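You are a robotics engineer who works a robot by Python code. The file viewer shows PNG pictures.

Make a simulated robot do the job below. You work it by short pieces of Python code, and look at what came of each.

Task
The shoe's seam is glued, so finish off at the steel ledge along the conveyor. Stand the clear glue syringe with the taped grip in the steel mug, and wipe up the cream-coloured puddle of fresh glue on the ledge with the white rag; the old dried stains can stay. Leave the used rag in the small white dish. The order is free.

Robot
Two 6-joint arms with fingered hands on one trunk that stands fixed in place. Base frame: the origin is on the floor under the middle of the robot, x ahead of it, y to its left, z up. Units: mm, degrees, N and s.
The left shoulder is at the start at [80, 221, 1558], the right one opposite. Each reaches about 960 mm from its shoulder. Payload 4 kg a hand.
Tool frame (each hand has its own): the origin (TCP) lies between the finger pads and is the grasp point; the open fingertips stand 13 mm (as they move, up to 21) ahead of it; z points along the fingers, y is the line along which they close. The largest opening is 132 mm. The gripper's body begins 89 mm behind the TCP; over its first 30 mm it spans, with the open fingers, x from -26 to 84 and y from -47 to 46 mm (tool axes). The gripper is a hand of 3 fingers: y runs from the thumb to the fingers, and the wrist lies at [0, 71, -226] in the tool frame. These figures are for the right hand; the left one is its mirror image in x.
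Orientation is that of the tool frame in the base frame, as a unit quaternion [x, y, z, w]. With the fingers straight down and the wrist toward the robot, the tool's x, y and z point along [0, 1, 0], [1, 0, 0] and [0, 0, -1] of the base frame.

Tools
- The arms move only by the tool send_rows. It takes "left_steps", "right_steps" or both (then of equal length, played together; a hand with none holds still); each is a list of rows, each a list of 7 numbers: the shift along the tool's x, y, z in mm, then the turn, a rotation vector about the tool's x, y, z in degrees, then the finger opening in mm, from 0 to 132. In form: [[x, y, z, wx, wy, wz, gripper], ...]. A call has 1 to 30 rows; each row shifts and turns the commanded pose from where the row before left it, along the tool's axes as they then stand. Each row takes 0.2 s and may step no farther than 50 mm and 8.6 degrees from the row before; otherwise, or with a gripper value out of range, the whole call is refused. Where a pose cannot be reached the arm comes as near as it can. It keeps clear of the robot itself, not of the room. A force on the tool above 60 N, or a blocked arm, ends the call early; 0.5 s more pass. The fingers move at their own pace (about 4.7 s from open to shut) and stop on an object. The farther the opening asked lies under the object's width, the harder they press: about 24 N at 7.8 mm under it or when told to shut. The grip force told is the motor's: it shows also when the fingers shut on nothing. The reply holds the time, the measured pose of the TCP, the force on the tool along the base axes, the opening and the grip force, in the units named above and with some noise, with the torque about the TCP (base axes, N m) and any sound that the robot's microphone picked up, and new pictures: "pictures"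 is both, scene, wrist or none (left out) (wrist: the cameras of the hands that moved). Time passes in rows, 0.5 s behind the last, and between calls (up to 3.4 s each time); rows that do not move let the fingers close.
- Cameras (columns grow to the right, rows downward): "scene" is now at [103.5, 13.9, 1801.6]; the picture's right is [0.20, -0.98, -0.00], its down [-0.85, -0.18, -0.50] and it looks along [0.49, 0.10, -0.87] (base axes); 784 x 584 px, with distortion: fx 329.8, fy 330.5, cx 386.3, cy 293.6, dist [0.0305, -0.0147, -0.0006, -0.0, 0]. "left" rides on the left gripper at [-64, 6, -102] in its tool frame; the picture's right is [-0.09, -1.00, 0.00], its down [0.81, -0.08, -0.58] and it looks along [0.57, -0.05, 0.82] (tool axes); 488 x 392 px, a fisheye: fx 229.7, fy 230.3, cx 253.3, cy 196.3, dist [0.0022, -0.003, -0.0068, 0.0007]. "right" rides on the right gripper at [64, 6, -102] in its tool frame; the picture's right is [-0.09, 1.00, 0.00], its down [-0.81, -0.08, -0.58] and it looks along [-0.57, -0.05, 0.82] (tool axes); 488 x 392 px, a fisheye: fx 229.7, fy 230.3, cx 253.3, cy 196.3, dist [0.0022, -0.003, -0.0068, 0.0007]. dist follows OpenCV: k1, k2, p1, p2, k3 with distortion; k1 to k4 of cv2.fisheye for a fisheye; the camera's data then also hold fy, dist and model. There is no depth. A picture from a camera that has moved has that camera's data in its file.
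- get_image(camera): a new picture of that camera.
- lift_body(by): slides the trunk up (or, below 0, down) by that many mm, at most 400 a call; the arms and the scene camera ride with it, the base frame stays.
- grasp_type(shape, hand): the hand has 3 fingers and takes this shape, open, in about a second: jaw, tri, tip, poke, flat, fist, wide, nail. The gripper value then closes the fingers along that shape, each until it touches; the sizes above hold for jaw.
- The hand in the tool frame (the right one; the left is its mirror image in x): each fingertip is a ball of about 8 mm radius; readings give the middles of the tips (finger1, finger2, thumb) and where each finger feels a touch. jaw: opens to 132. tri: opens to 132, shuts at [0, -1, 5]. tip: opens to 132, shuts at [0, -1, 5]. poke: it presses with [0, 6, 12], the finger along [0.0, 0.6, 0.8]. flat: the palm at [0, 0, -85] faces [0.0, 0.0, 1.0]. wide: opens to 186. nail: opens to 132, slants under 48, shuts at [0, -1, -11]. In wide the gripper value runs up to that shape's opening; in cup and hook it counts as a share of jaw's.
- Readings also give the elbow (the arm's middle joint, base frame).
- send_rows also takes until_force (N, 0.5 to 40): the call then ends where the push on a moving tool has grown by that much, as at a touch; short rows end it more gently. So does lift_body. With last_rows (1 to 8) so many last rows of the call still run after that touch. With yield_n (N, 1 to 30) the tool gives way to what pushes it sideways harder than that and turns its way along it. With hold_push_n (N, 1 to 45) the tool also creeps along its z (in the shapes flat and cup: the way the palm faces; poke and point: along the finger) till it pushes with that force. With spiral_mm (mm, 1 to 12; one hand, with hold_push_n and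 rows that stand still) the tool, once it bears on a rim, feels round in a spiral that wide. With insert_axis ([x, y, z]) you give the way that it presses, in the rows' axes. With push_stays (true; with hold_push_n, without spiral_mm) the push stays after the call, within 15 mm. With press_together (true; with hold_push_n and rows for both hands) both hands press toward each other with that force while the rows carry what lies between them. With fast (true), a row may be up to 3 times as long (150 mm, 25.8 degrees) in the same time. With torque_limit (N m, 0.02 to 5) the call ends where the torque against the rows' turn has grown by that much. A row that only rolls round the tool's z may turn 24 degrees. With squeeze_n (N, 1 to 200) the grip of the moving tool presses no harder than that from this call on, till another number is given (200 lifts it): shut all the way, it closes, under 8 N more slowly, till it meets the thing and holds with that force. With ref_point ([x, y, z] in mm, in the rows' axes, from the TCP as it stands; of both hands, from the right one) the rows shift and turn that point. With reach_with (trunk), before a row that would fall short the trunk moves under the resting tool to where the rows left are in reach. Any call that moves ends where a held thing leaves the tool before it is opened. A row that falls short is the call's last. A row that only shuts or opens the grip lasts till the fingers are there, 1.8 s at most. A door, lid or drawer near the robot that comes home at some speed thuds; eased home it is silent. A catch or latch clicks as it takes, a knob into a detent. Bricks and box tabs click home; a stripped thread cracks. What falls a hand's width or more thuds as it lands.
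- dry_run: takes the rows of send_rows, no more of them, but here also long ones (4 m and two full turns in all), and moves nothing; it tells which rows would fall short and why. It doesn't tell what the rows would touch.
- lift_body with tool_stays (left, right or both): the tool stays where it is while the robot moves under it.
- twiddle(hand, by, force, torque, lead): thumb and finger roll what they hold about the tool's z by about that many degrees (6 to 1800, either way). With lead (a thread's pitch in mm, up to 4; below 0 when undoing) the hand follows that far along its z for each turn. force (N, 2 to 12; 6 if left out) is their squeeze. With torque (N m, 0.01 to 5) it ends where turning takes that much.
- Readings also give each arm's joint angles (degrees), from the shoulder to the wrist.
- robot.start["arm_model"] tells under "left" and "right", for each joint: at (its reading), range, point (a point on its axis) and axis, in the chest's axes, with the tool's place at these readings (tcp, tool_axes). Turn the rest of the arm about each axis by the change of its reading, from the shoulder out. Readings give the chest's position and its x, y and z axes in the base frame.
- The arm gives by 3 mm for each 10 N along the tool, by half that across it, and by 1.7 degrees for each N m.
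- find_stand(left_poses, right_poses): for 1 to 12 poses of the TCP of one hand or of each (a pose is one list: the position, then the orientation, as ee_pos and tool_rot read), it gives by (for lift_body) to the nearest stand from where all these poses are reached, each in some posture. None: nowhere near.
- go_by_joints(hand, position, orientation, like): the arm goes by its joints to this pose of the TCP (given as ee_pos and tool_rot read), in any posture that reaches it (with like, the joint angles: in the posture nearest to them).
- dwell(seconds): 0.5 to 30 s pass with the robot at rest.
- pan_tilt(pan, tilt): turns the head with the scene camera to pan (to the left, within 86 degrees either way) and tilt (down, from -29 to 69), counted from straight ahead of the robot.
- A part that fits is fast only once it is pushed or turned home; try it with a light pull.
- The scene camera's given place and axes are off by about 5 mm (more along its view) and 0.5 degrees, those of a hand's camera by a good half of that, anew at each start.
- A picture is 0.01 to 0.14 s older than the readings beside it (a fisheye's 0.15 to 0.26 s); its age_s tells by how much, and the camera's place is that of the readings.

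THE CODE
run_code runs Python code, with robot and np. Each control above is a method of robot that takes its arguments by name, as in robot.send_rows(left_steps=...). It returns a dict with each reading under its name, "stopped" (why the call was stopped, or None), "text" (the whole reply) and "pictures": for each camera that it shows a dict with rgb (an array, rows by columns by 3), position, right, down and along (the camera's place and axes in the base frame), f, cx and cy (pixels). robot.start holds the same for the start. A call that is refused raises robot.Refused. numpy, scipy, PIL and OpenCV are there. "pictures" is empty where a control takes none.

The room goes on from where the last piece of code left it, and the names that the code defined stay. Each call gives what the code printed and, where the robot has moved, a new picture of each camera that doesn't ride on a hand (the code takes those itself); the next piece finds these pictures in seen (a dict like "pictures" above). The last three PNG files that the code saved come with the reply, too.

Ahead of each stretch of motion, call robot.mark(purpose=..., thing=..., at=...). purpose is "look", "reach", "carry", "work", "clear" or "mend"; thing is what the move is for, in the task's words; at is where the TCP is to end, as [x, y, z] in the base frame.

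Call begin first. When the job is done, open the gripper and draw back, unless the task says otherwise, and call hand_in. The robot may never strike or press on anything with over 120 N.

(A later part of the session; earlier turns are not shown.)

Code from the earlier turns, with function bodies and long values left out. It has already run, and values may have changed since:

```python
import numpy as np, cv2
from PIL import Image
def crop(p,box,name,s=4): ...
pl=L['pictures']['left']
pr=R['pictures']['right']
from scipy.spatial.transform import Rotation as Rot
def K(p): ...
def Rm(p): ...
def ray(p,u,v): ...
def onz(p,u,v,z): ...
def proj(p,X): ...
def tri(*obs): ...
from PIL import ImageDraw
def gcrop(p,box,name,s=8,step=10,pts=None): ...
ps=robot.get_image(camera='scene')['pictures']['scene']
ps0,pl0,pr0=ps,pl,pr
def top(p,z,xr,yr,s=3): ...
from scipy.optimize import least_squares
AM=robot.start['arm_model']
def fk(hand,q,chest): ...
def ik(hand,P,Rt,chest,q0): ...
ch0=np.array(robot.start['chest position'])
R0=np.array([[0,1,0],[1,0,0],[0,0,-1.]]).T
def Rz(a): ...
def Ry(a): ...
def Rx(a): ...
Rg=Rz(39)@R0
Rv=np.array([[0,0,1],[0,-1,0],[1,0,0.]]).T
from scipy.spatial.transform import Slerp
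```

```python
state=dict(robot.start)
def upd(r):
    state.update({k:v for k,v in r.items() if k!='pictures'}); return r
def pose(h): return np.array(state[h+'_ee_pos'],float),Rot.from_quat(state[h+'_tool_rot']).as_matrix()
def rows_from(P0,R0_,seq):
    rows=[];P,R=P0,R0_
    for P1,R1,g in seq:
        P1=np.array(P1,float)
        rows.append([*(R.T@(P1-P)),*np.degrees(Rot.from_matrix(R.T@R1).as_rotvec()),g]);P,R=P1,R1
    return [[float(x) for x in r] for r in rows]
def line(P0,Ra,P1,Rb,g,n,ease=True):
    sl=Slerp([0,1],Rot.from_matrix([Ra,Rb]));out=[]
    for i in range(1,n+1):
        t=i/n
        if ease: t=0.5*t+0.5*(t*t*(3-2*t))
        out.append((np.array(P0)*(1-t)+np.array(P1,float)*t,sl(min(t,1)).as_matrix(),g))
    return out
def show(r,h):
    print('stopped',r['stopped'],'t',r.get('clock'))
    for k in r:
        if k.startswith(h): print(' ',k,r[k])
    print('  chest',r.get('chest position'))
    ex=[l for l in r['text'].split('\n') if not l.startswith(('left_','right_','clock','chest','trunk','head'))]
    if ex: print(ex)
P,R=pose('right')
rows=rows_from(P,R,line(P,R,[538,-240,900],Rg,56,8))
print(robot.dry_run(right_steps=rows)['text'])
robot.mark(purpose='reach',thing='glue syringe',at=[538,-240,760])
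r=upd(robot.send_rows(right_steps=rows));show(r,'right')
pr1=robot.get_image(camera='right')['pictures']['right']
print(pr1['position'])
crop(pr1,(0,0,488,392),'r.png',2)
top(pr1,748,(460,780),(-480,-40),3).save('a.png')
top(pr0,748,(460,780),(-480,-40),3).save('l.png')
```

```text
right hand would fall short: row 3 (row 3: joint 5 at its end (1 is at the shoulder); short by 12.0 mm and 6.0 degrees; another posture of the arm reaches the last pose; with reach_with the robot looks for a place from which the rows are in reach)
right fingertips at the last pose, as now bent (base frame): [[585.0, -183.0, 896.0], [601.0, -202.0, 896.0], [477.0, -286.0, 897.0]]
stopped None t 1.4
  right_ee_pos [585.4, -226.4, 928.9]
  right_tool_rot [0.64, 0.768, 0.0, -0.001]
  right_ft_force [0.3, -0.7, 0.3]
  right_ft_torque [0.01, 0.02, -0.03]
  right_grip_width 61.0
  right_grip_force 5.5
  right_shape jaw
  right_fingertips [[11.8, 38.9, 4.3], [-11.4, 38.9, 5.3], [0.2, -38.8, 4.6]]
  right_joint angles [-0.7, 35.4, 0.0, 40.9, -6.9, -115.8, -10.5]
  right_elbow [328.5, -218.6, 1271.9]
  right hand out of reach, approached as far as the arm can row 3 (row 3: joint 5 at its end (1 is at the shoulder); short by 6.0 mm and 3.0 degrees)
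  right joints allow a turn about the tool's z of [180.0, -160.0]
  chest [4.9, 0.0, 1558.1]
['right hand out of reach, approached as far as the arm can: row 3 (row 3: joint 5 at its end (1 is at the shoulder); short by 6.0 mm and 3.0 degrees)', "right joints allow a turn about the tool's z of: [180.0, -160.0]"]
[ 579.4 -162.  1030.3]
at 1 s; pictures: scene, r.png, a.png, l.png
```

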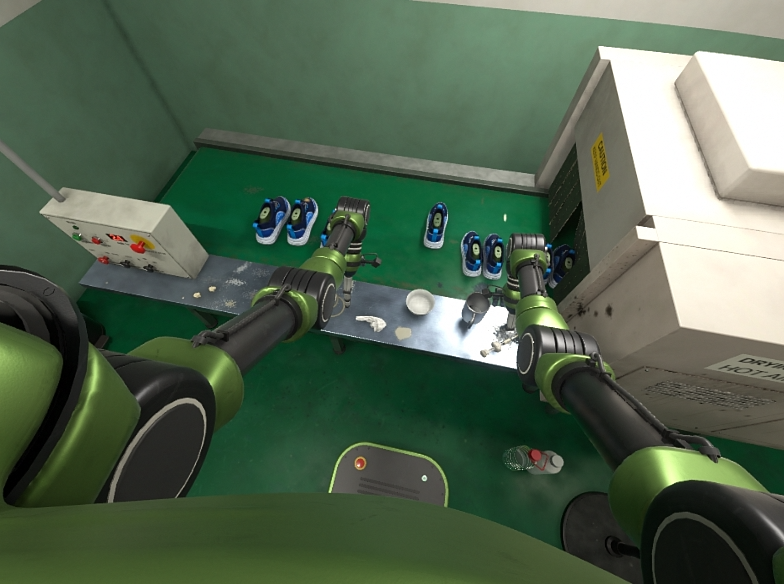

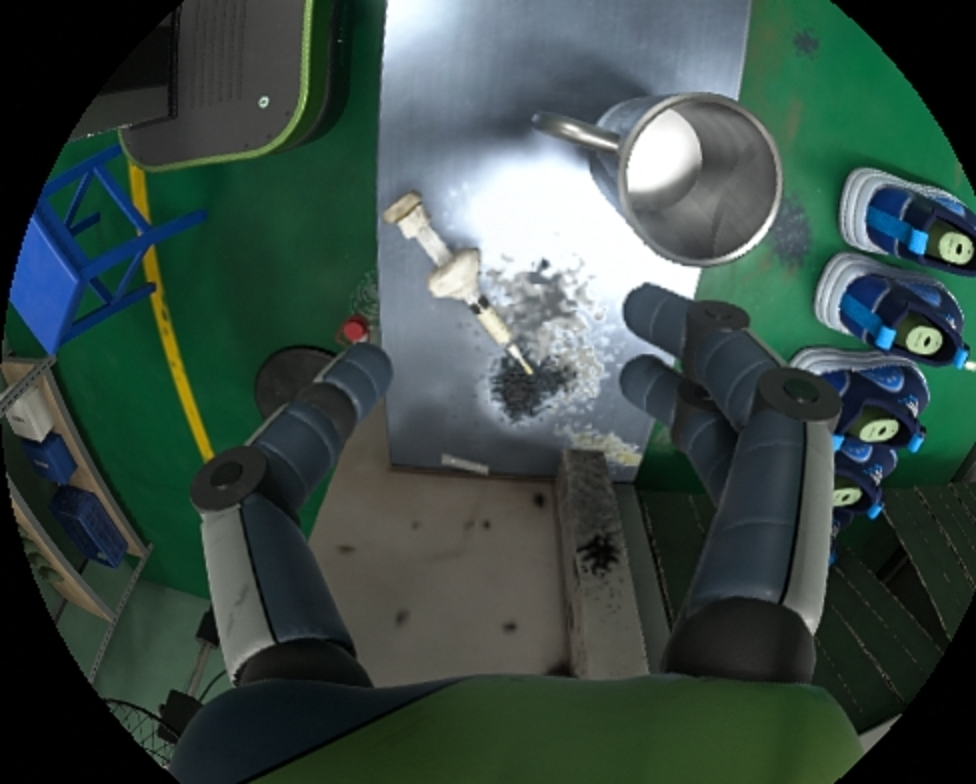

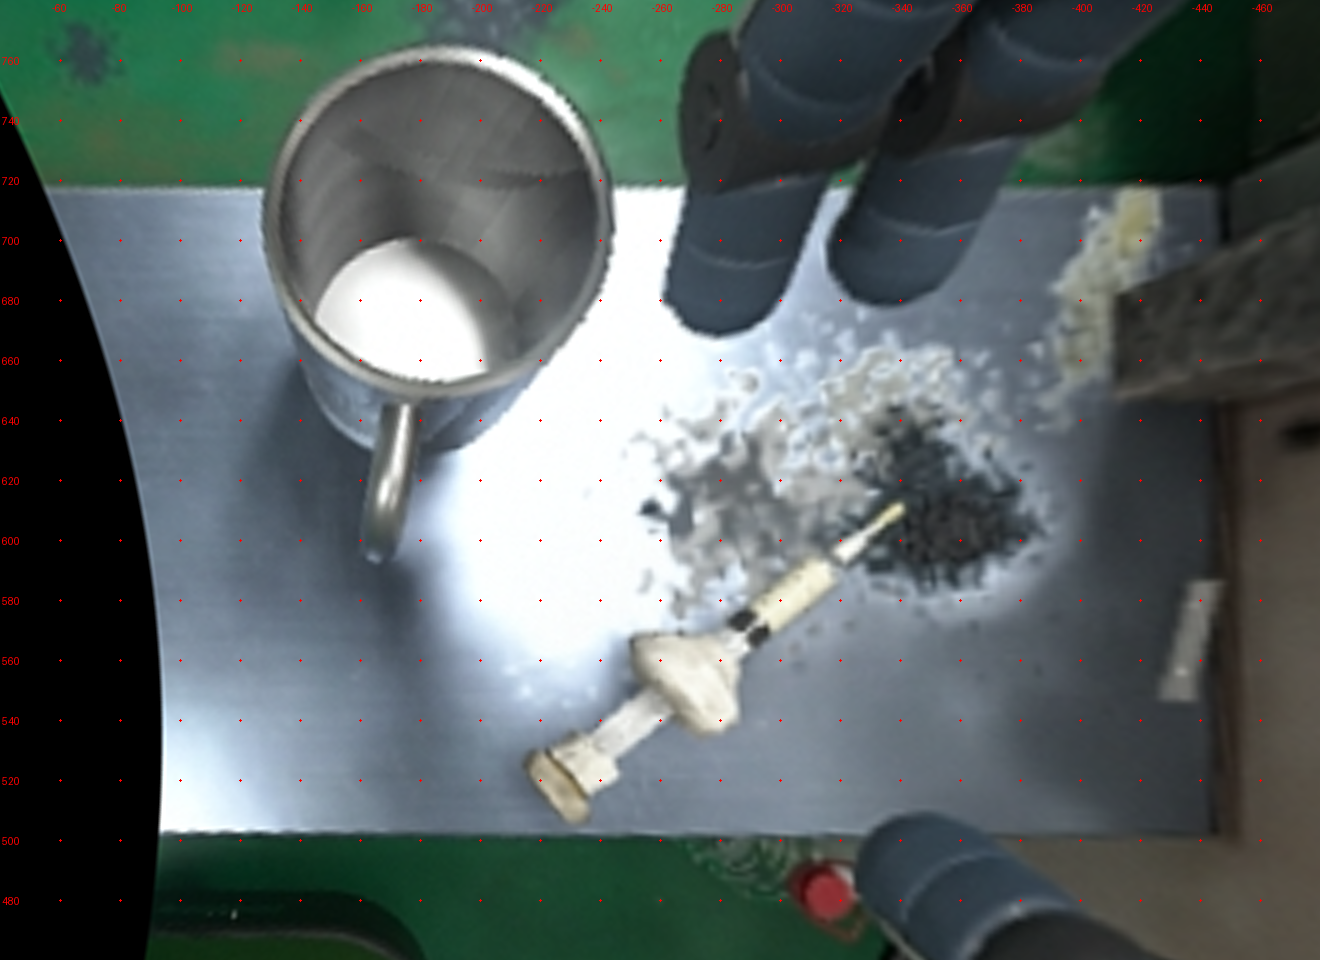

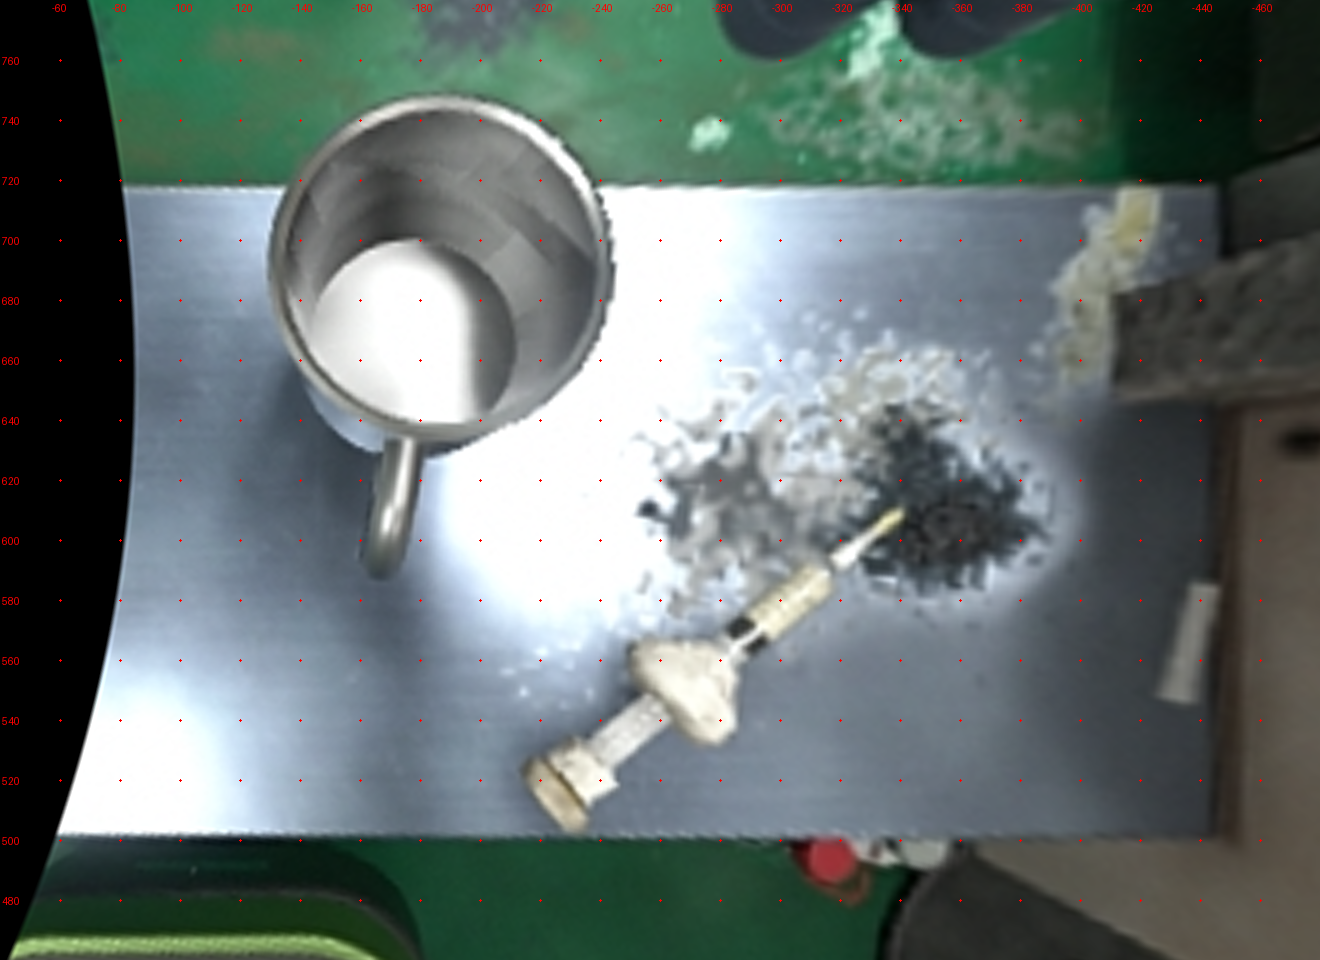

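```python
def run(h,seq,**kw):
    P,R=pose(h); rows=rows_from(P,R,seq)
    t=robot.dry_run(**{h+'_steps':rows})['text']
    if 'fall short' in t:
        print('NOT RUN:',t); return None
    r=upd(robot.send_rows(**{h+'_steps':rows},**kw)); show(r,h); return r
Rg=Rz(38)@R0
P,R=pose('right')
seq=line(P,R,[534,-243,872],Rg,56,7)
seq=[(np.array([p[0],p[1],872+(P[2]-872)*(1-(i+1)/7)**1.5]),Rr,g) for i,(p,Rr,g) in enumerate(seq)]
q=state['right_joint angles']
for p,Rr,g in seq:
    q,e=ik('right',p,Rr,ch0,q);print(p,q,round(e,1))
r=run('right',seq)
pr2=robot.get_image(camera='right')['pictures']['right']
crop(pr2,(0,0,488,392),'r.png',2)
top(pr2,760,(480,660),(-380,-180),6).save('a.png')
top(pr0,760,(480,660),(-380,-180),6).save('l.png')
```

```text
[ 580.3 -228.   917.2] [  -0.9   36.8    0.    35.8   -8.4 -111.9  -12.6] 0.0
[ 573.  -230.4  906.3] [  -1.1   35.5    0.    36.2  -10.8 -110.3  -16.2] 0.0
[ 564.3 -233.2  896.6] [  -1.4   33.5    0.    38.   -13.6 -109.2  -20.4] 0.0
[ 555.1 -236.2  888. ] [  -1.7   31.2    0.    40.4  -16.5 -108.2  -24.9] 0.0
[ 546.4 -239.   880.7] [  -2.    28.9    0.    43.   -19.2 -107.2  -29.2] 0.0
[ 539.1 -241.4  875.1] [  -2.3   27.     0.    45.2  -21.4 -106.2  -32.7] 0.0
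[ 534. -243.  872.] [  -2.4   25.6    0.    47.   -22.9 -105.6  -35.2] 0.0
stopped None t 4.0
  right_ee_pos [532.7, -242.9, 873.3]
  right_tool_rot [0.436, 0.9, 0.0, -0.002]
  right_ft_force [-0.8, -0.4, -0.1]
  right_ft_torque [0.0, 0.01, 0.01]
  right_grip_width 55.6
  right_grip_force 0.0
  right_shape jaw
  right_fingertips [[11.9, 35.6, 5.3], [-12.1, 35.6, 5.5], [0.4, -36.3, 3.1]]
  right_joint angles [-2.5, 23.9, 0.0, 50.1, -23.1, -106.8, -35.9]
  right_elbow [268.9, -210.8, 1229.4]
  right joints allow a turn about the tool's z of [210.0, -130.0]
  chest [4.3, 0.0, 1558.1]
["right joints allow a turn about the tool's z of: [210.0, -130.0]"]
at 4 s; pictures: scene, r.png, a.png, l.png
```

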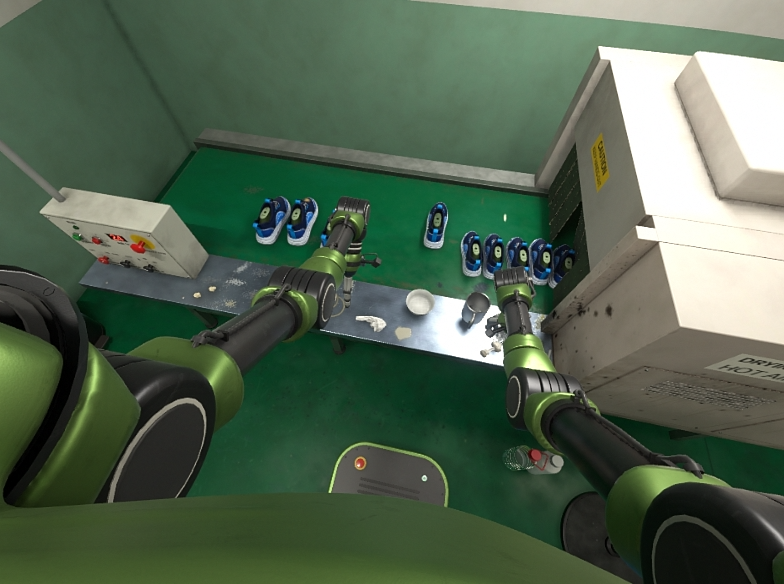

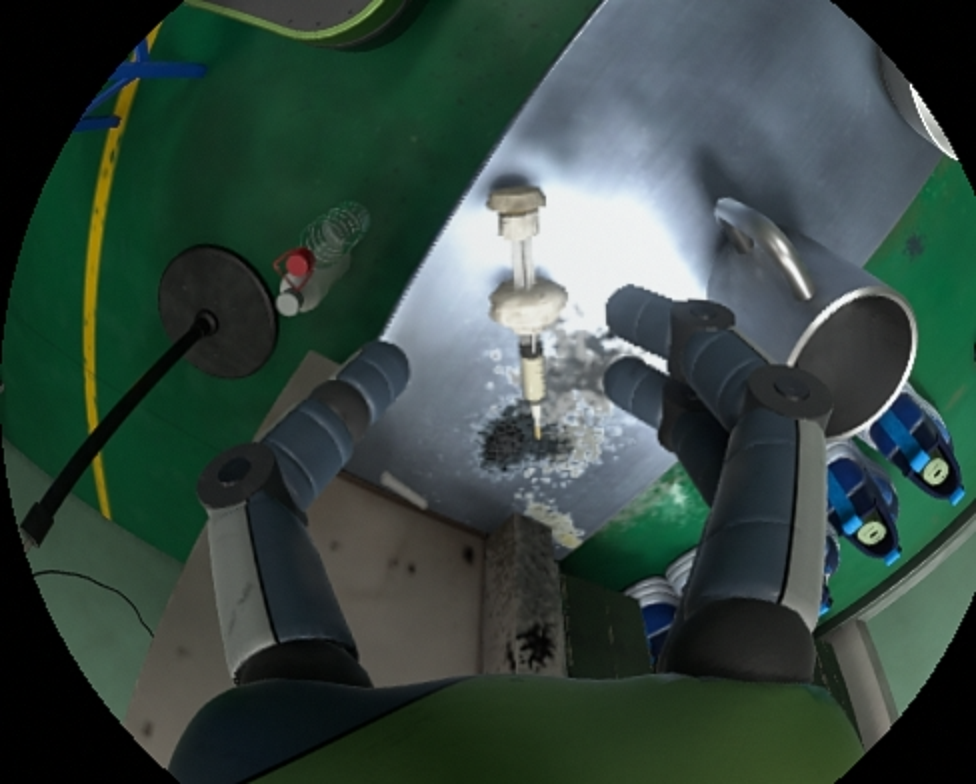

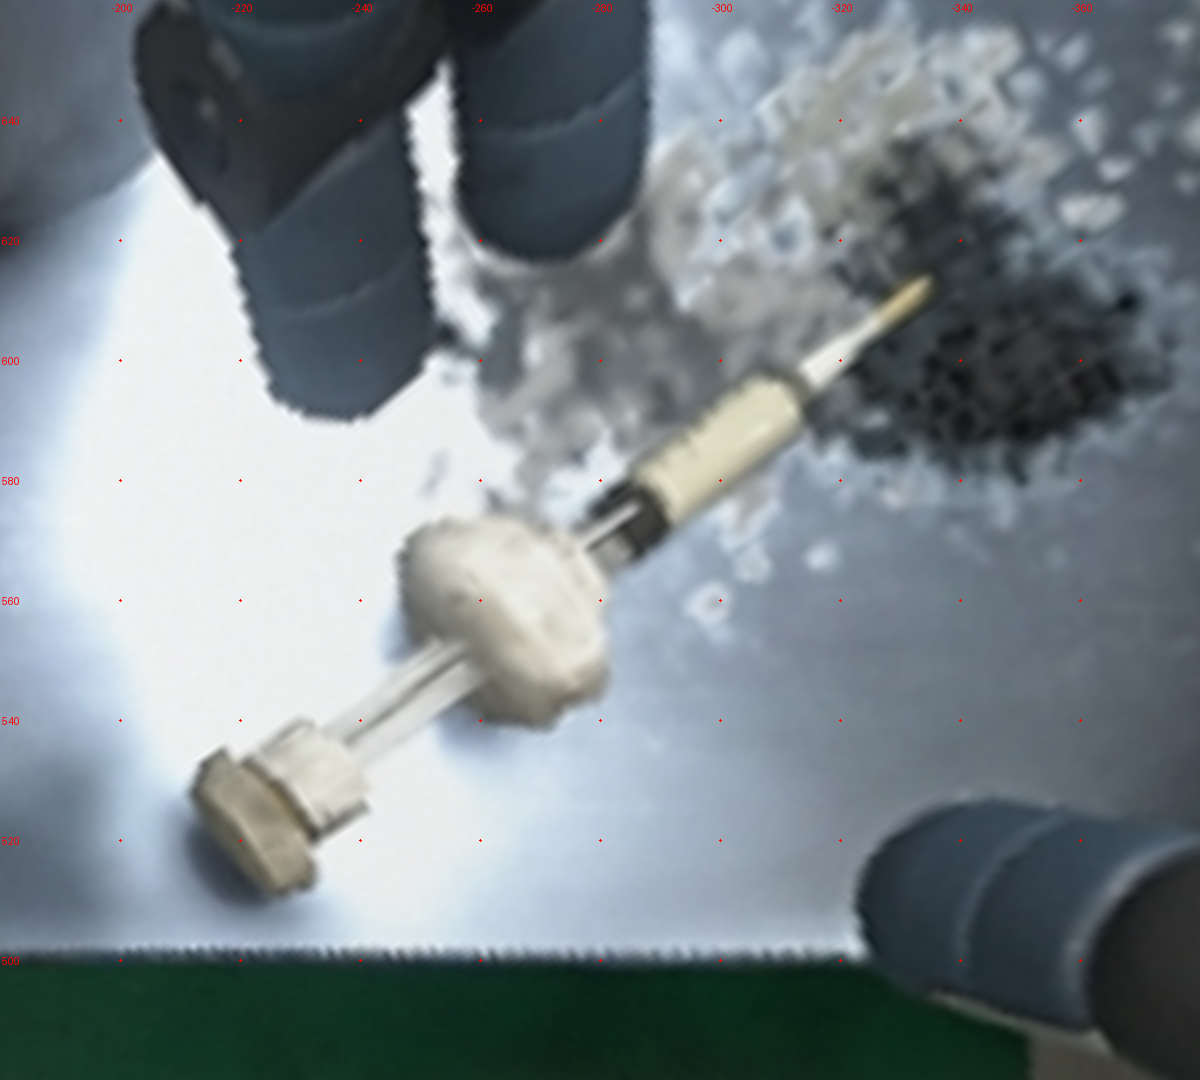

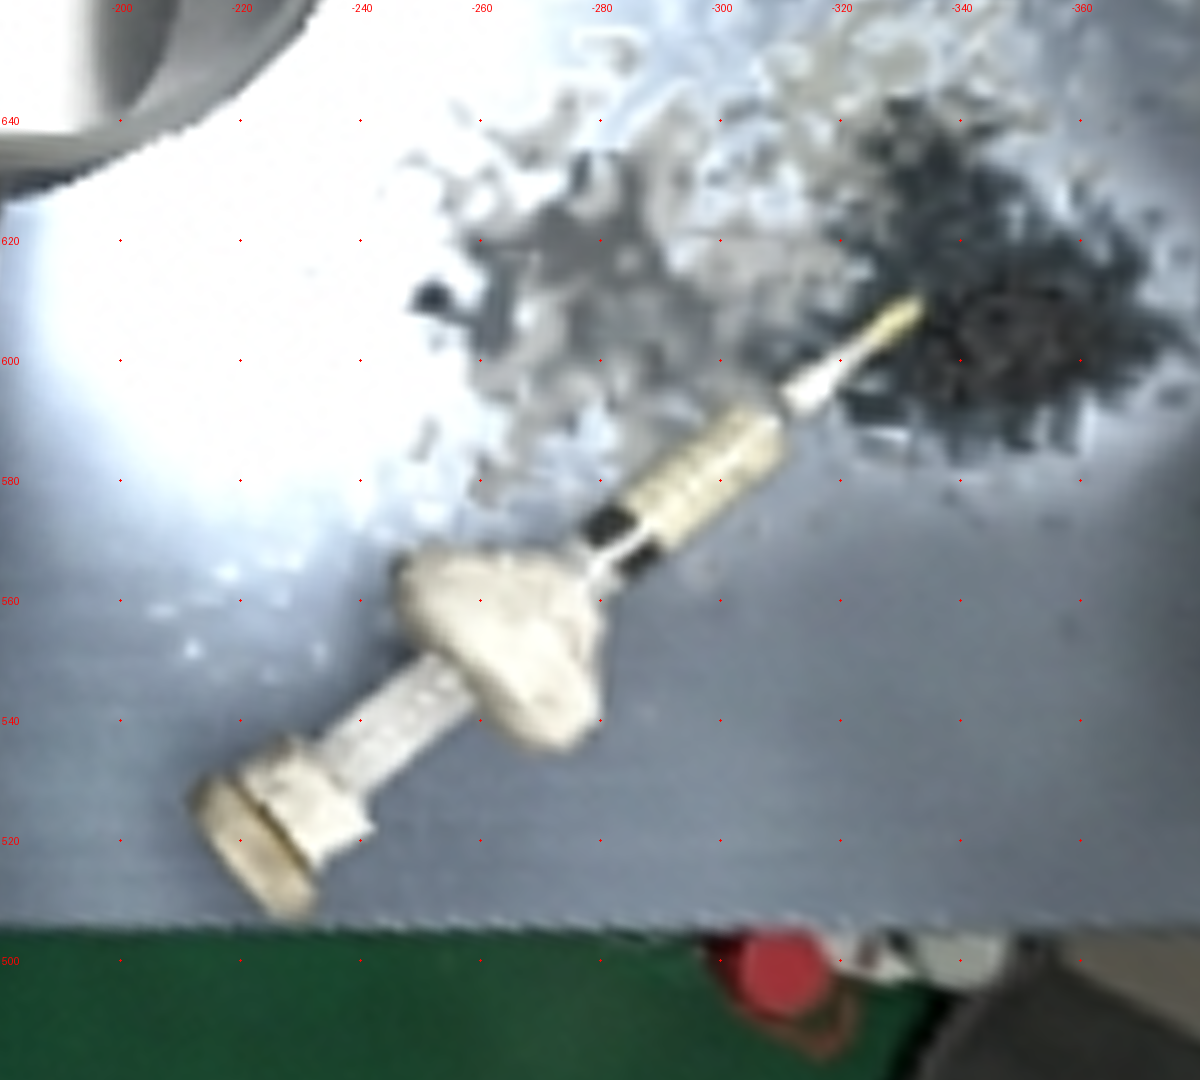

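```python
def ob(p,u,v,z,xr,yr,s):
    X=[xr[1]-v/s,yr[1]-u/s,z]; uv=proj(p,X)[0]; return (p,uv[0],uv[1])
a=lambda p,u,v: ob(p,u,v,760,(480,660),(-380,-180),6)
for n,u2,u0 in [('tip',(932,279),(922,298)),('nozzle base',(808,379),(787,402)),('piston',(635,515),(625,540)),('rod/grip',(465,660),(462,678)),('rod/collar',(325,760),(338,770)),('knob',(250,826),(253,846)),('spot',(445,335),(433,298)),('spot2',(710,603),(700,572))]:
    print(n,tri(a(pr2,*u2),a(pr0,*u0)))
# ledge edge
for z in (744,748,752,756):
    print(z,onz(*a(pr2,600,957),z),onz(*a(pr0,600,928),z))
gcrop(pr2,(340,85,470,230),'r.png',8)
gcrop(pr1,(255,35,400,145),'a.png',8)
```

```text
tip (array([ 610.2, -330.6,  765.9]), [0.6, 0.6])
nozzle base (array([ 593.2, -308.8,  767.3]), [1.4, 1.4])
piston (array([ 571. , -281.2,  768.4]), [0.8, 0.8])
rod/grip (array([ 548.3, -255.1,  766.5]), [0.4, 0.4])
rod/collar (array([ 532.7, -234.1,  764.5]), [0.9, 0.9])
knob (array([ 521.4, -220.4,  767.8]), [0.1, 0.1])
spot (array([ 610.5, -257.4,  746.9]), [0.7, 0.7])
spot2 (array([ 562.8, -303.4,  748.3]), [0.8, 0.8])
744 [ 500.8 -286.8  744. ] [ 499.6 -286.9  744. ]
748 [ 500.7 -285.1  748. ] [ 501.1 -285.2  748. ]
752 [ 500.6 -283.4  752. ] [ 502.5 -283.5  752. ]
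756 [ 500.6 -281.7  756. ] [ 503.9 -281.7  756. ]
at 4 s; pictures: r.png, a.png
```

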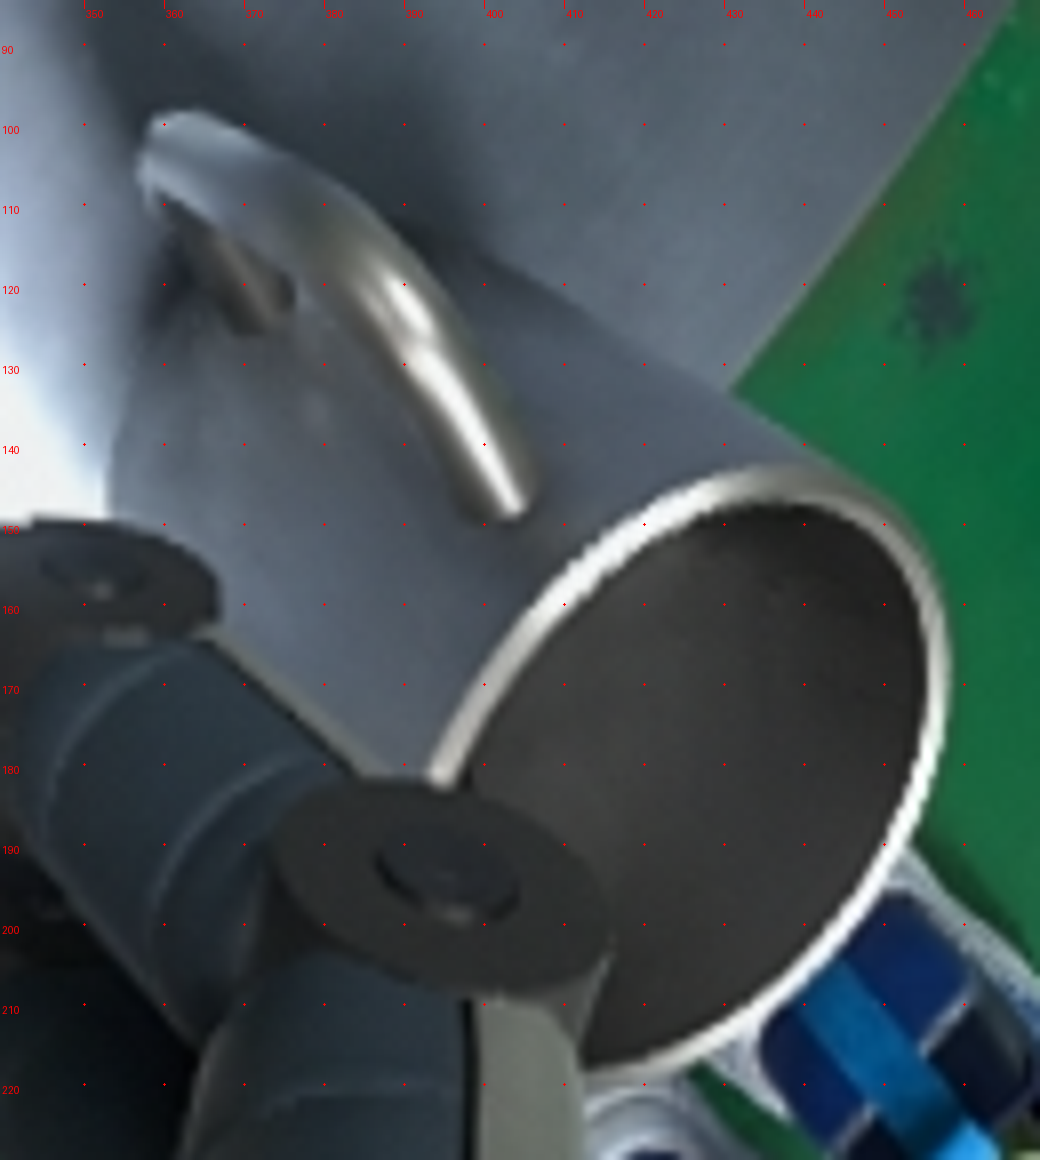

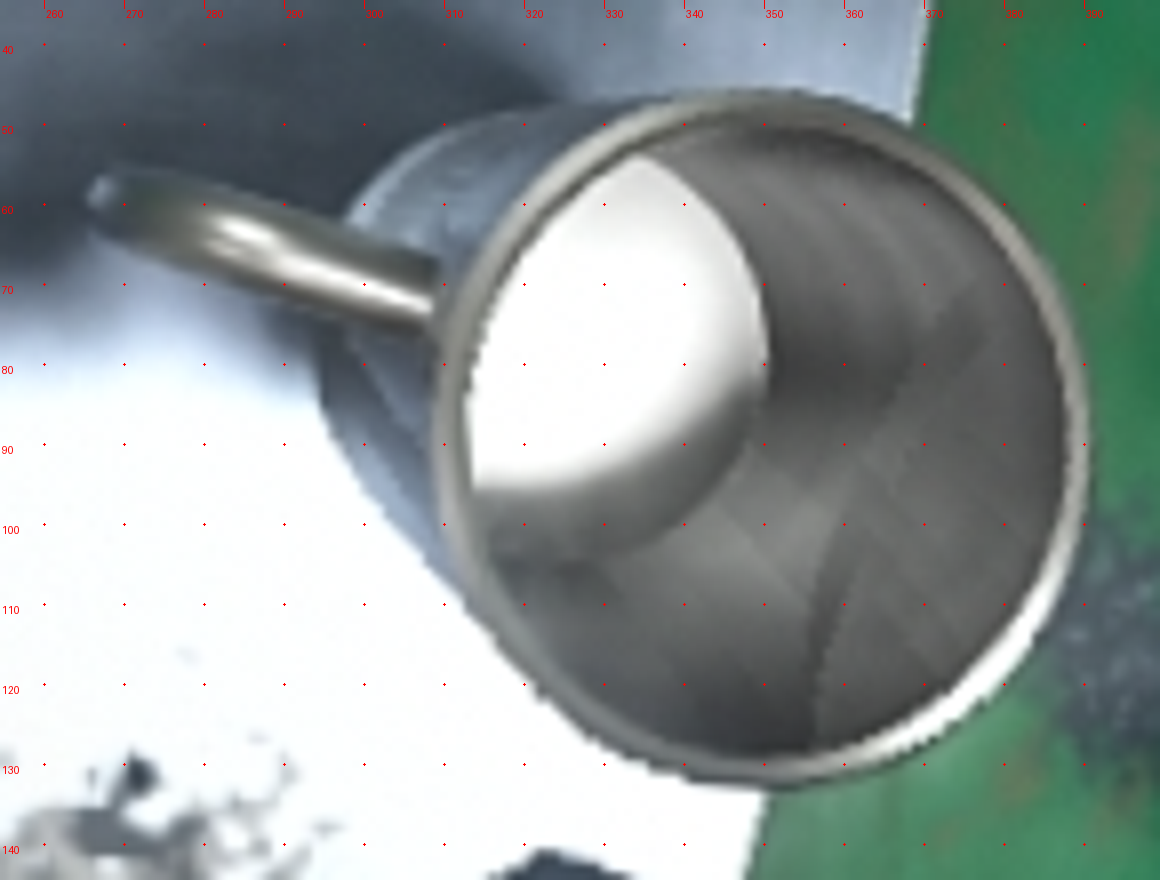

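```python
def px(box,s,pts): return [(box[0]+x/s-.5,box[1]+y/s-.5) for x,y in pts]
obs=[(pr2,px((340,85),8,[(440,770),(490,672),(570,580),(690,500),(790,484),(890,540),(936,660),(920,790),(850,915),(760,1010),(650,1065)])),
(pr1,px((255,35),8,[(452,420),(480,275),(580,160),(750,105),(920,145),(1030,255),(1078,430),(1040,600),(920,730),(770,770),(610,720),(490,580)])),
(pr0,px((165,20),6,[(693,340),(750,180),(925,92),(1100,165),(1178,335),(1120,505),(935,580),(760,505)]))]
def f(x): return [np.linalg.norm(onz(p,u,v,x[2])[:2]-x[:2])-x[3] for p,L in obs for u,v in L]
s=least_squares(f,[660,-175,850,36]);print(s.x,np.abs(s.fun).max())
mug=s.x
ps2=seen['scene']
gcrop(ps2,(480,30,784,430),'a.png',3,20)
for uv in [(553,312),(545,372),(660,242),(688,330),(640,227),(601,47),(536,175)]:
    o,d=ray(ps2,*uv); print(uv,o+d*(-445-o[1])/d[1], o+d*(-412-o[1])/d[1])
```

```text
[ 664.1 -177.6  842.3   37.5] 1.470324409887752
(553, 312) [ 726.8 -445.   772.8] [ 682.  -412.   846.7]
(545, 372) [ 536.6 -445.   691.8] [ 505.4 -412.   771.6]
(660, 242) [ 638.8 -445.  1261.2] [ 600.3 -412.  1300.1]
(688, 330) [ 435.1 -445.  1272.3] [ 411.2 -412.  1310.4]
(640, 227) [ 716.8 -445.  1219.5] [ 672.7 -412.  1261.3]
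(601, 47) [1542.3 -445.  1219. ] [1438.8 -412.  1260.9]
(536, 175) [1569.2 -445.   652.8] [1463.8 -412.   735.4]
at 4 s; pictures: a.png
```

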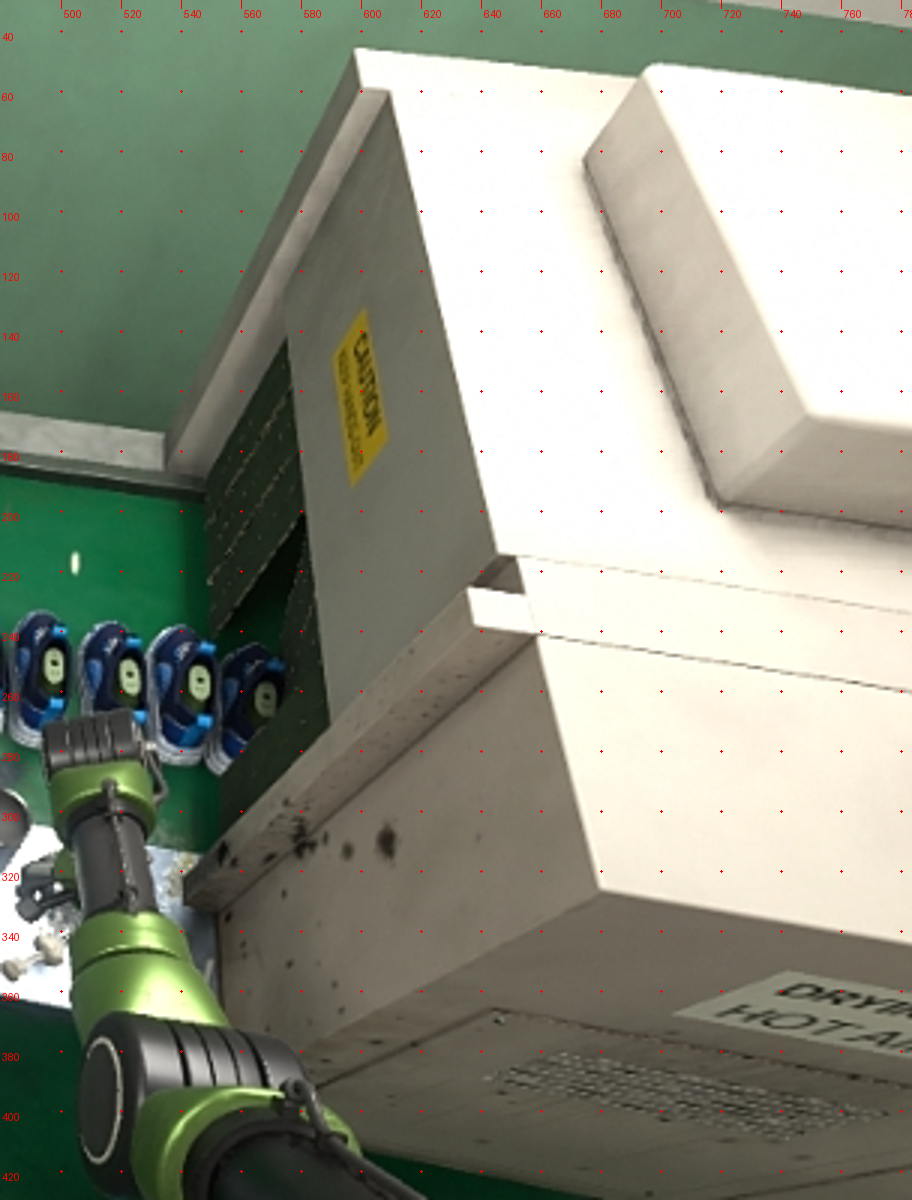

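```python
robot.mark(purpose='reach',thing='glue syringe',at=[538,-241,765])
r=upd(robot.lift_body(by=-78));show(r,'right');print(r['left_ee_pos'])
pr3=robot.get_image(camera='right')['pictures']['right']
pl1=robot.get_image(camera='left')['pictures']['left']
crop(pr3,(0,0,488,392),'r.png',2)
top(pr3,764,(480,660),(-380,-180),6).save('a.png')
top(pr0,764,(480,660),(-380,-180),6).save('l.png')
```

```text
stopped None t 5.3
  right_ee_pos [531.7, -244.2, 796.5]
  right_tool_rot [0.436, 0.9, 0.0, -0.002]
  right_ft_force [0.4, 0.8, -0.8]
  right_ft_torque [0.02, -0.01, 0.02]
  right_grip_width 55.6
  right_grip_force 0.1
  right_shape jaw
  right_fingertips [[11.9, 35.6, 5.3], [-12.1, 35.6, 5.5], [0.4, -36.3, 3.1]]
  right_joint angles [-2.4, 23.7, 0.0, 50.8, -23.2, -107.2, -36.2]
  right_elbow [266.1, -212.4, 1151.6]
  chest [4.7, -0.3, 1479.8]
[600.2, 221.1, 865.5]
at 5 s; pictures: scene, r.png, a.png, l.png
```

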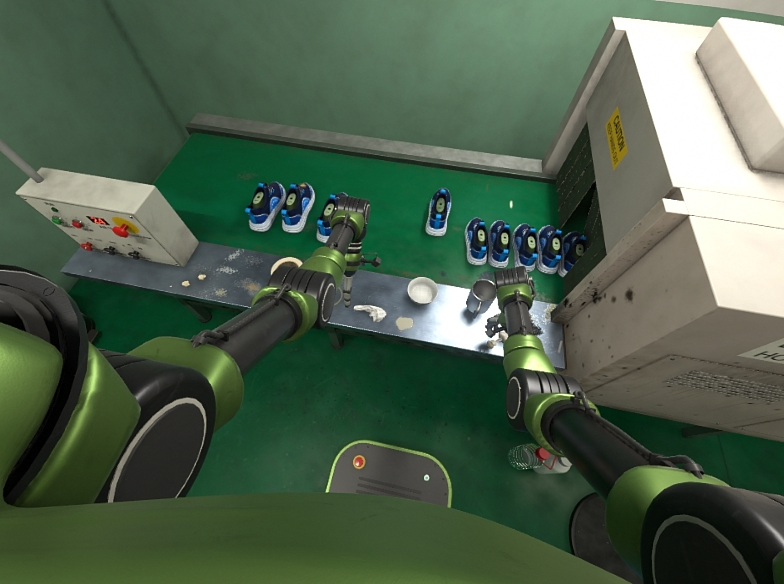

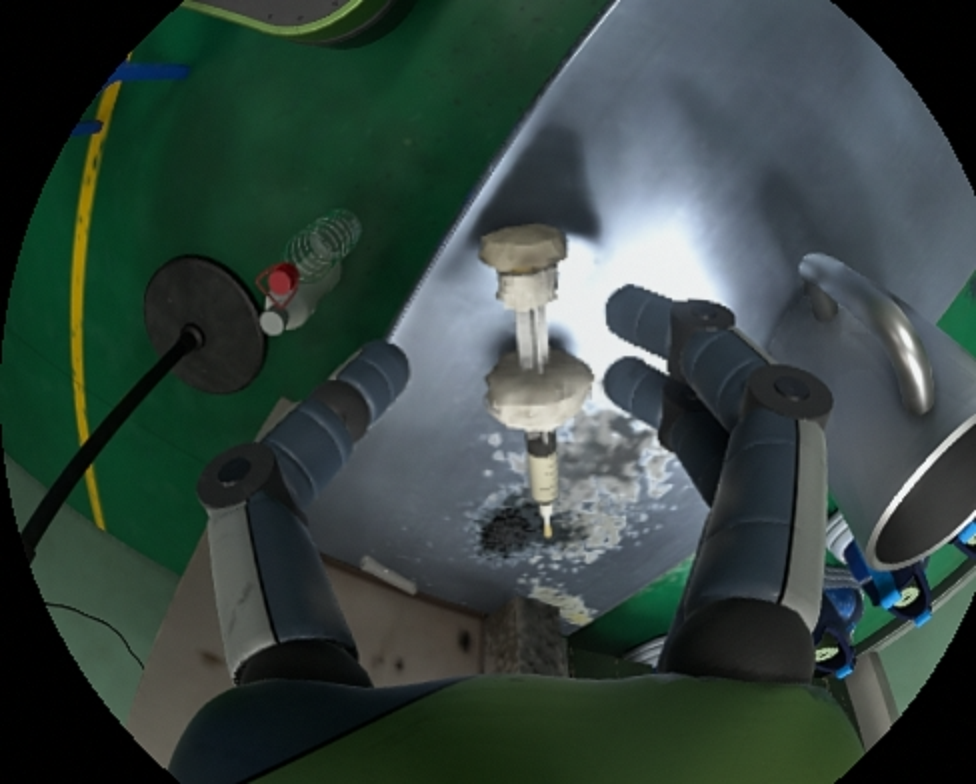

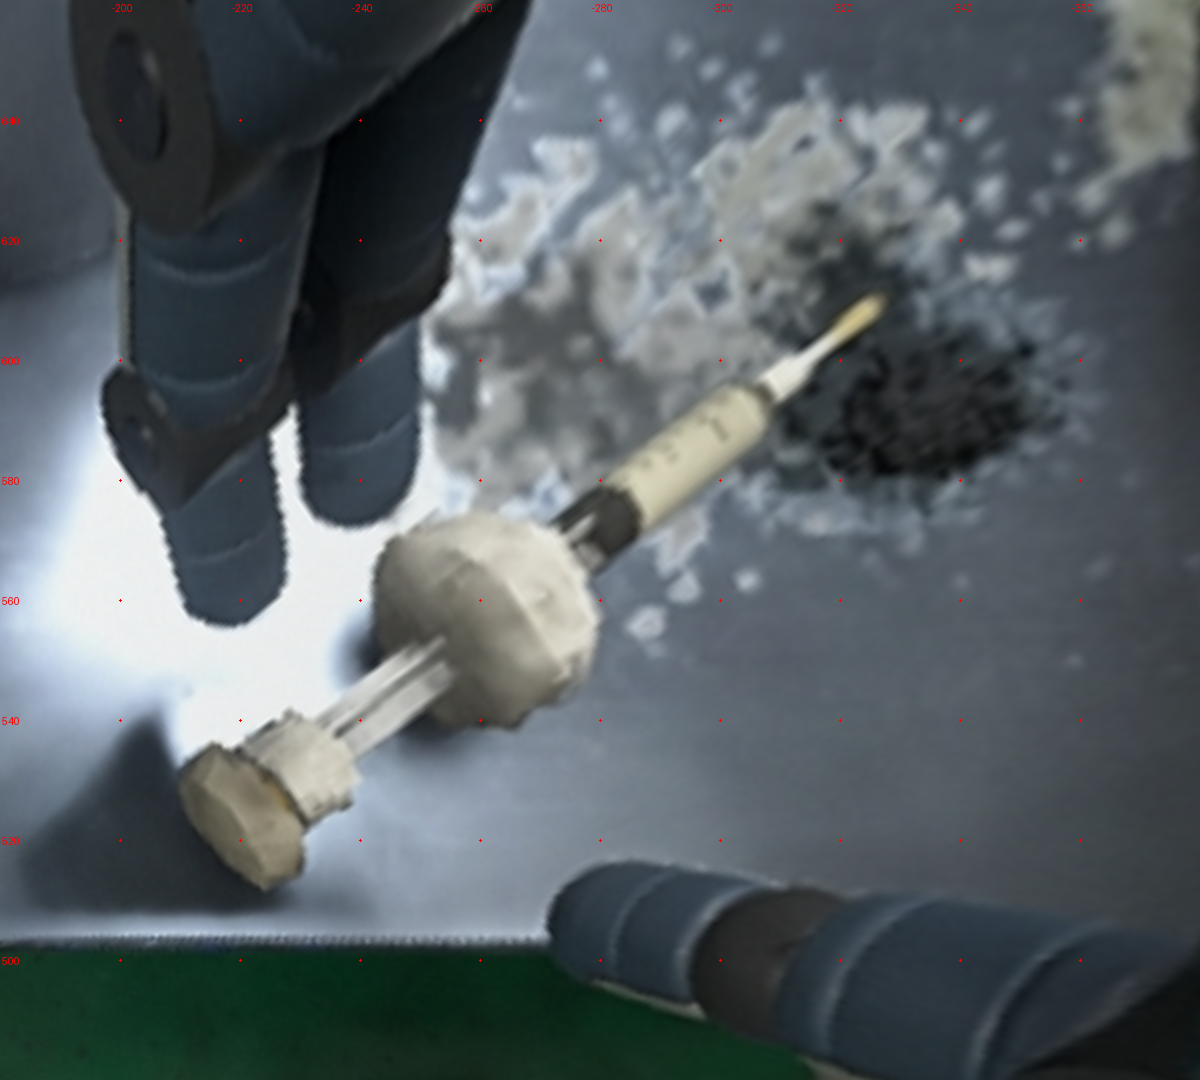

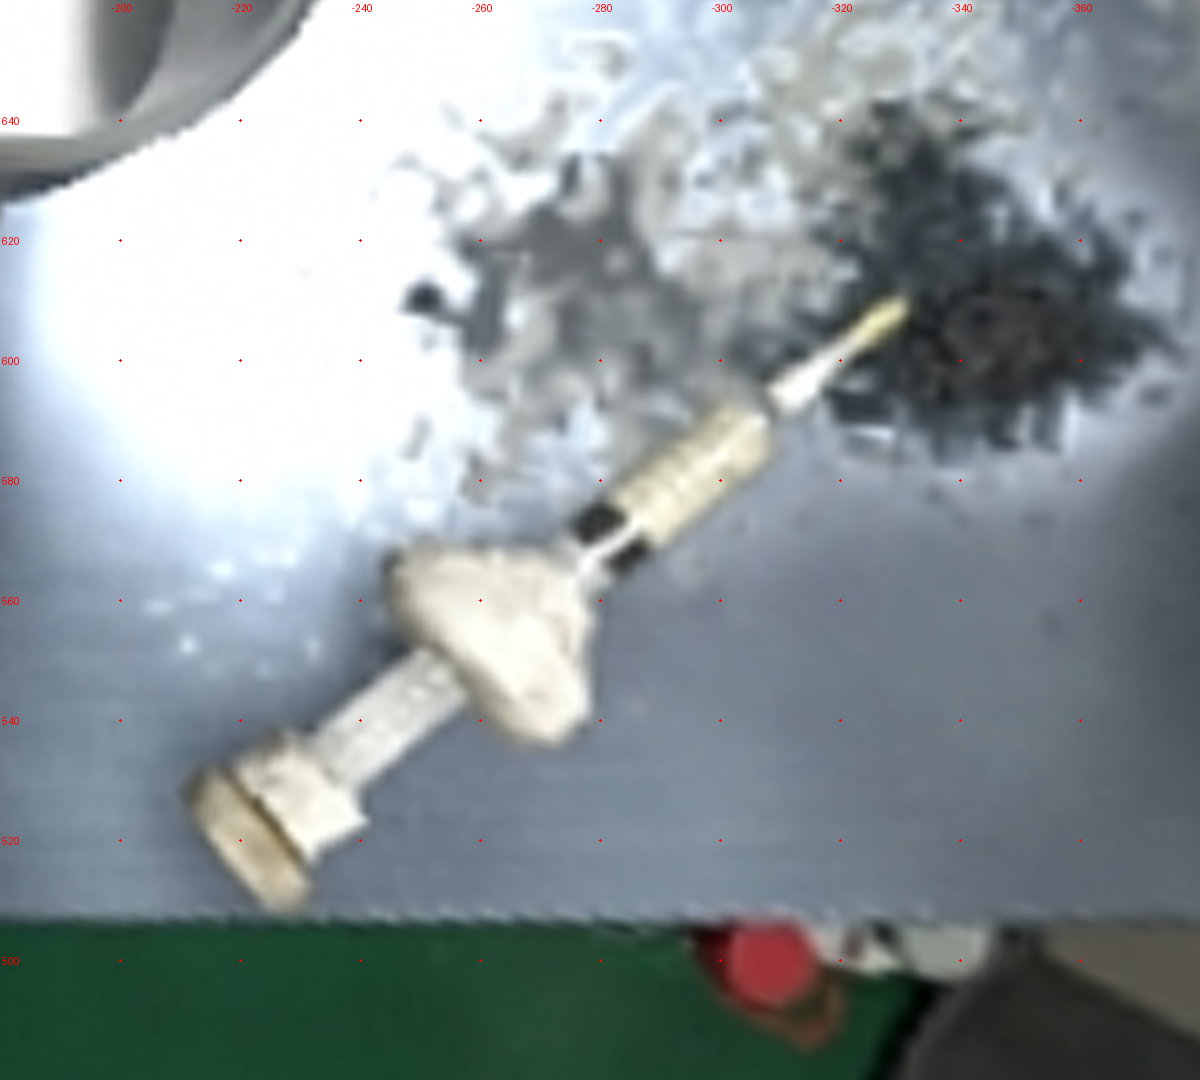

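```python
a=lambda p,u,v: ob(p,u,v,764,(480,660),(-380,-180),6)
for n,u2,u0 in [('tip',(883,298),(907,298)),('nozzle base',(765,392),(775,402)),('piston end',(622,513),(630,528)),('rod/grip',(435,665),(447,675)),('knob',(232,822),(240,845)),('spot2',(648,623),(688,568))]:
    print(n,tri(a(pr3,*u2),a(pr0,*u0)))
P,R=pose('right')
pts=[]
for t in state['right_fingertips']:
    c=P+R@np.array(t); d=c-pr3['position'];d/=np.linalg.norm(d);e1=np.cross(d,[1,0,0]);e1/=np.linalg.norm(e1);e2=np.cross(d,e1)
    pts+=[c]+[c+8*(np.cos(w)*e1+np.sin(w)*e2) for w in np.linspace(0,6.28,20)]
gcrop(pr3,(160,100,350,280),'r.png',6,pts=np.array(pts))
```

```text
tip (array([ 610.9, -329.9,  763.3]), [1.6, 1.6])
nozzle base (array([ 593.4, -307.2,  765.6]), [1.0, 1.0])
piston end (array([ 572.7, -282.6,  767. ]), [0.9, 0.9])
rod/grip (array([ 548.2, -252.6,  766.2]), [1.1, 1.1])
knob (array([ 521.6, -217.6,  771.7]), [0.6, 0.6])
spot2 (array([ 563.3, -301.8,  747.2]), [1.1, 1.1])
at 5 s; pictures: r.png
```

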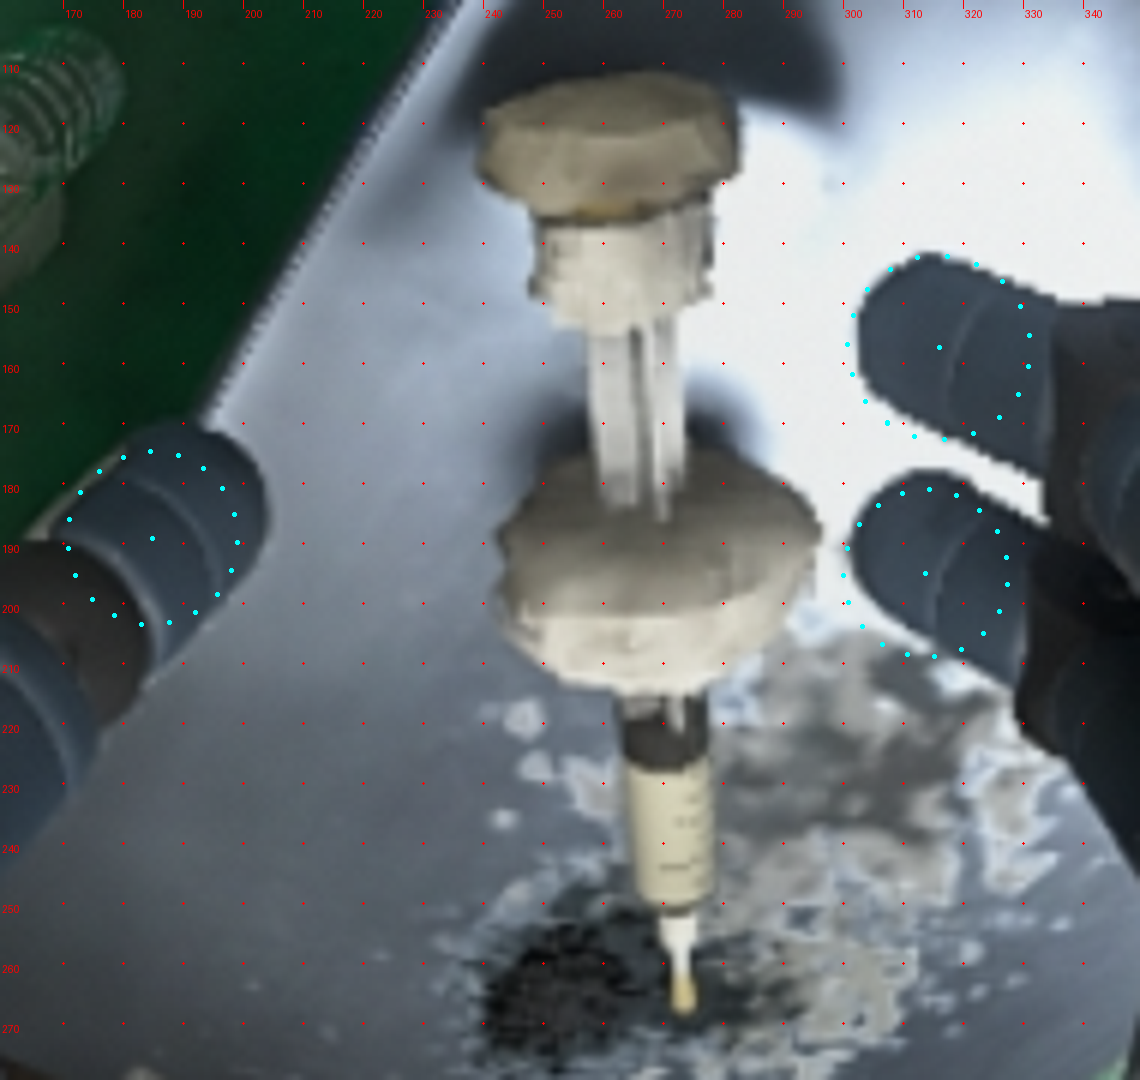

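```python
Rg=Rz(38.6)@R0
P,R=pose('right')
G=np.array([537.4,-241,767])
seq=line(P,R,G,Rg,50,5)+[(G,Rg,0)]*2
r=run('right',seq,squeeze_n=10)
pr4=robot.get_image(camera='right')['pictures']['right']
crop(pr4,(0,0,488,392),'r.png',2)
gcrop(pr4,(160,100,350,310),'a.png',5)
```

```text
stopped None t 9.2
  right_ee_pos [537.6, -240.7, 765.1]
  right_tool_rot [0.433, 0.901, 0.002, 0.001]
  right_ft_force [0.3, -0.8, 0.2]
  right_mean force [0.11, 0.09, 0.28]
  right_ft_torque [0.01, 0.0, 0.01]
  right_grip_width 0.0
  right_grip_force 9.9
  right_shape jaw
  right_fingertips [[12.2, 3.2, 4.8], [-12.6, 4.3, 4.2], [-0.1, -2.5, 3.3]]
  right_joint angles [-2.8, 29.0, 0.0, 36.3, -22.4, -98.4, -32.5]
  right_elbow [295.9, -210.0, 1168.4]
  right joints allow a turn about the tool's z of [210.0, -130.0]
  chest [4.6, -0.3, 1479.9]
["right joints allow a turn about the tool's z of: [210.0, -130.0]"]
at 9 s; pictures: scene, r.png, a.png
```

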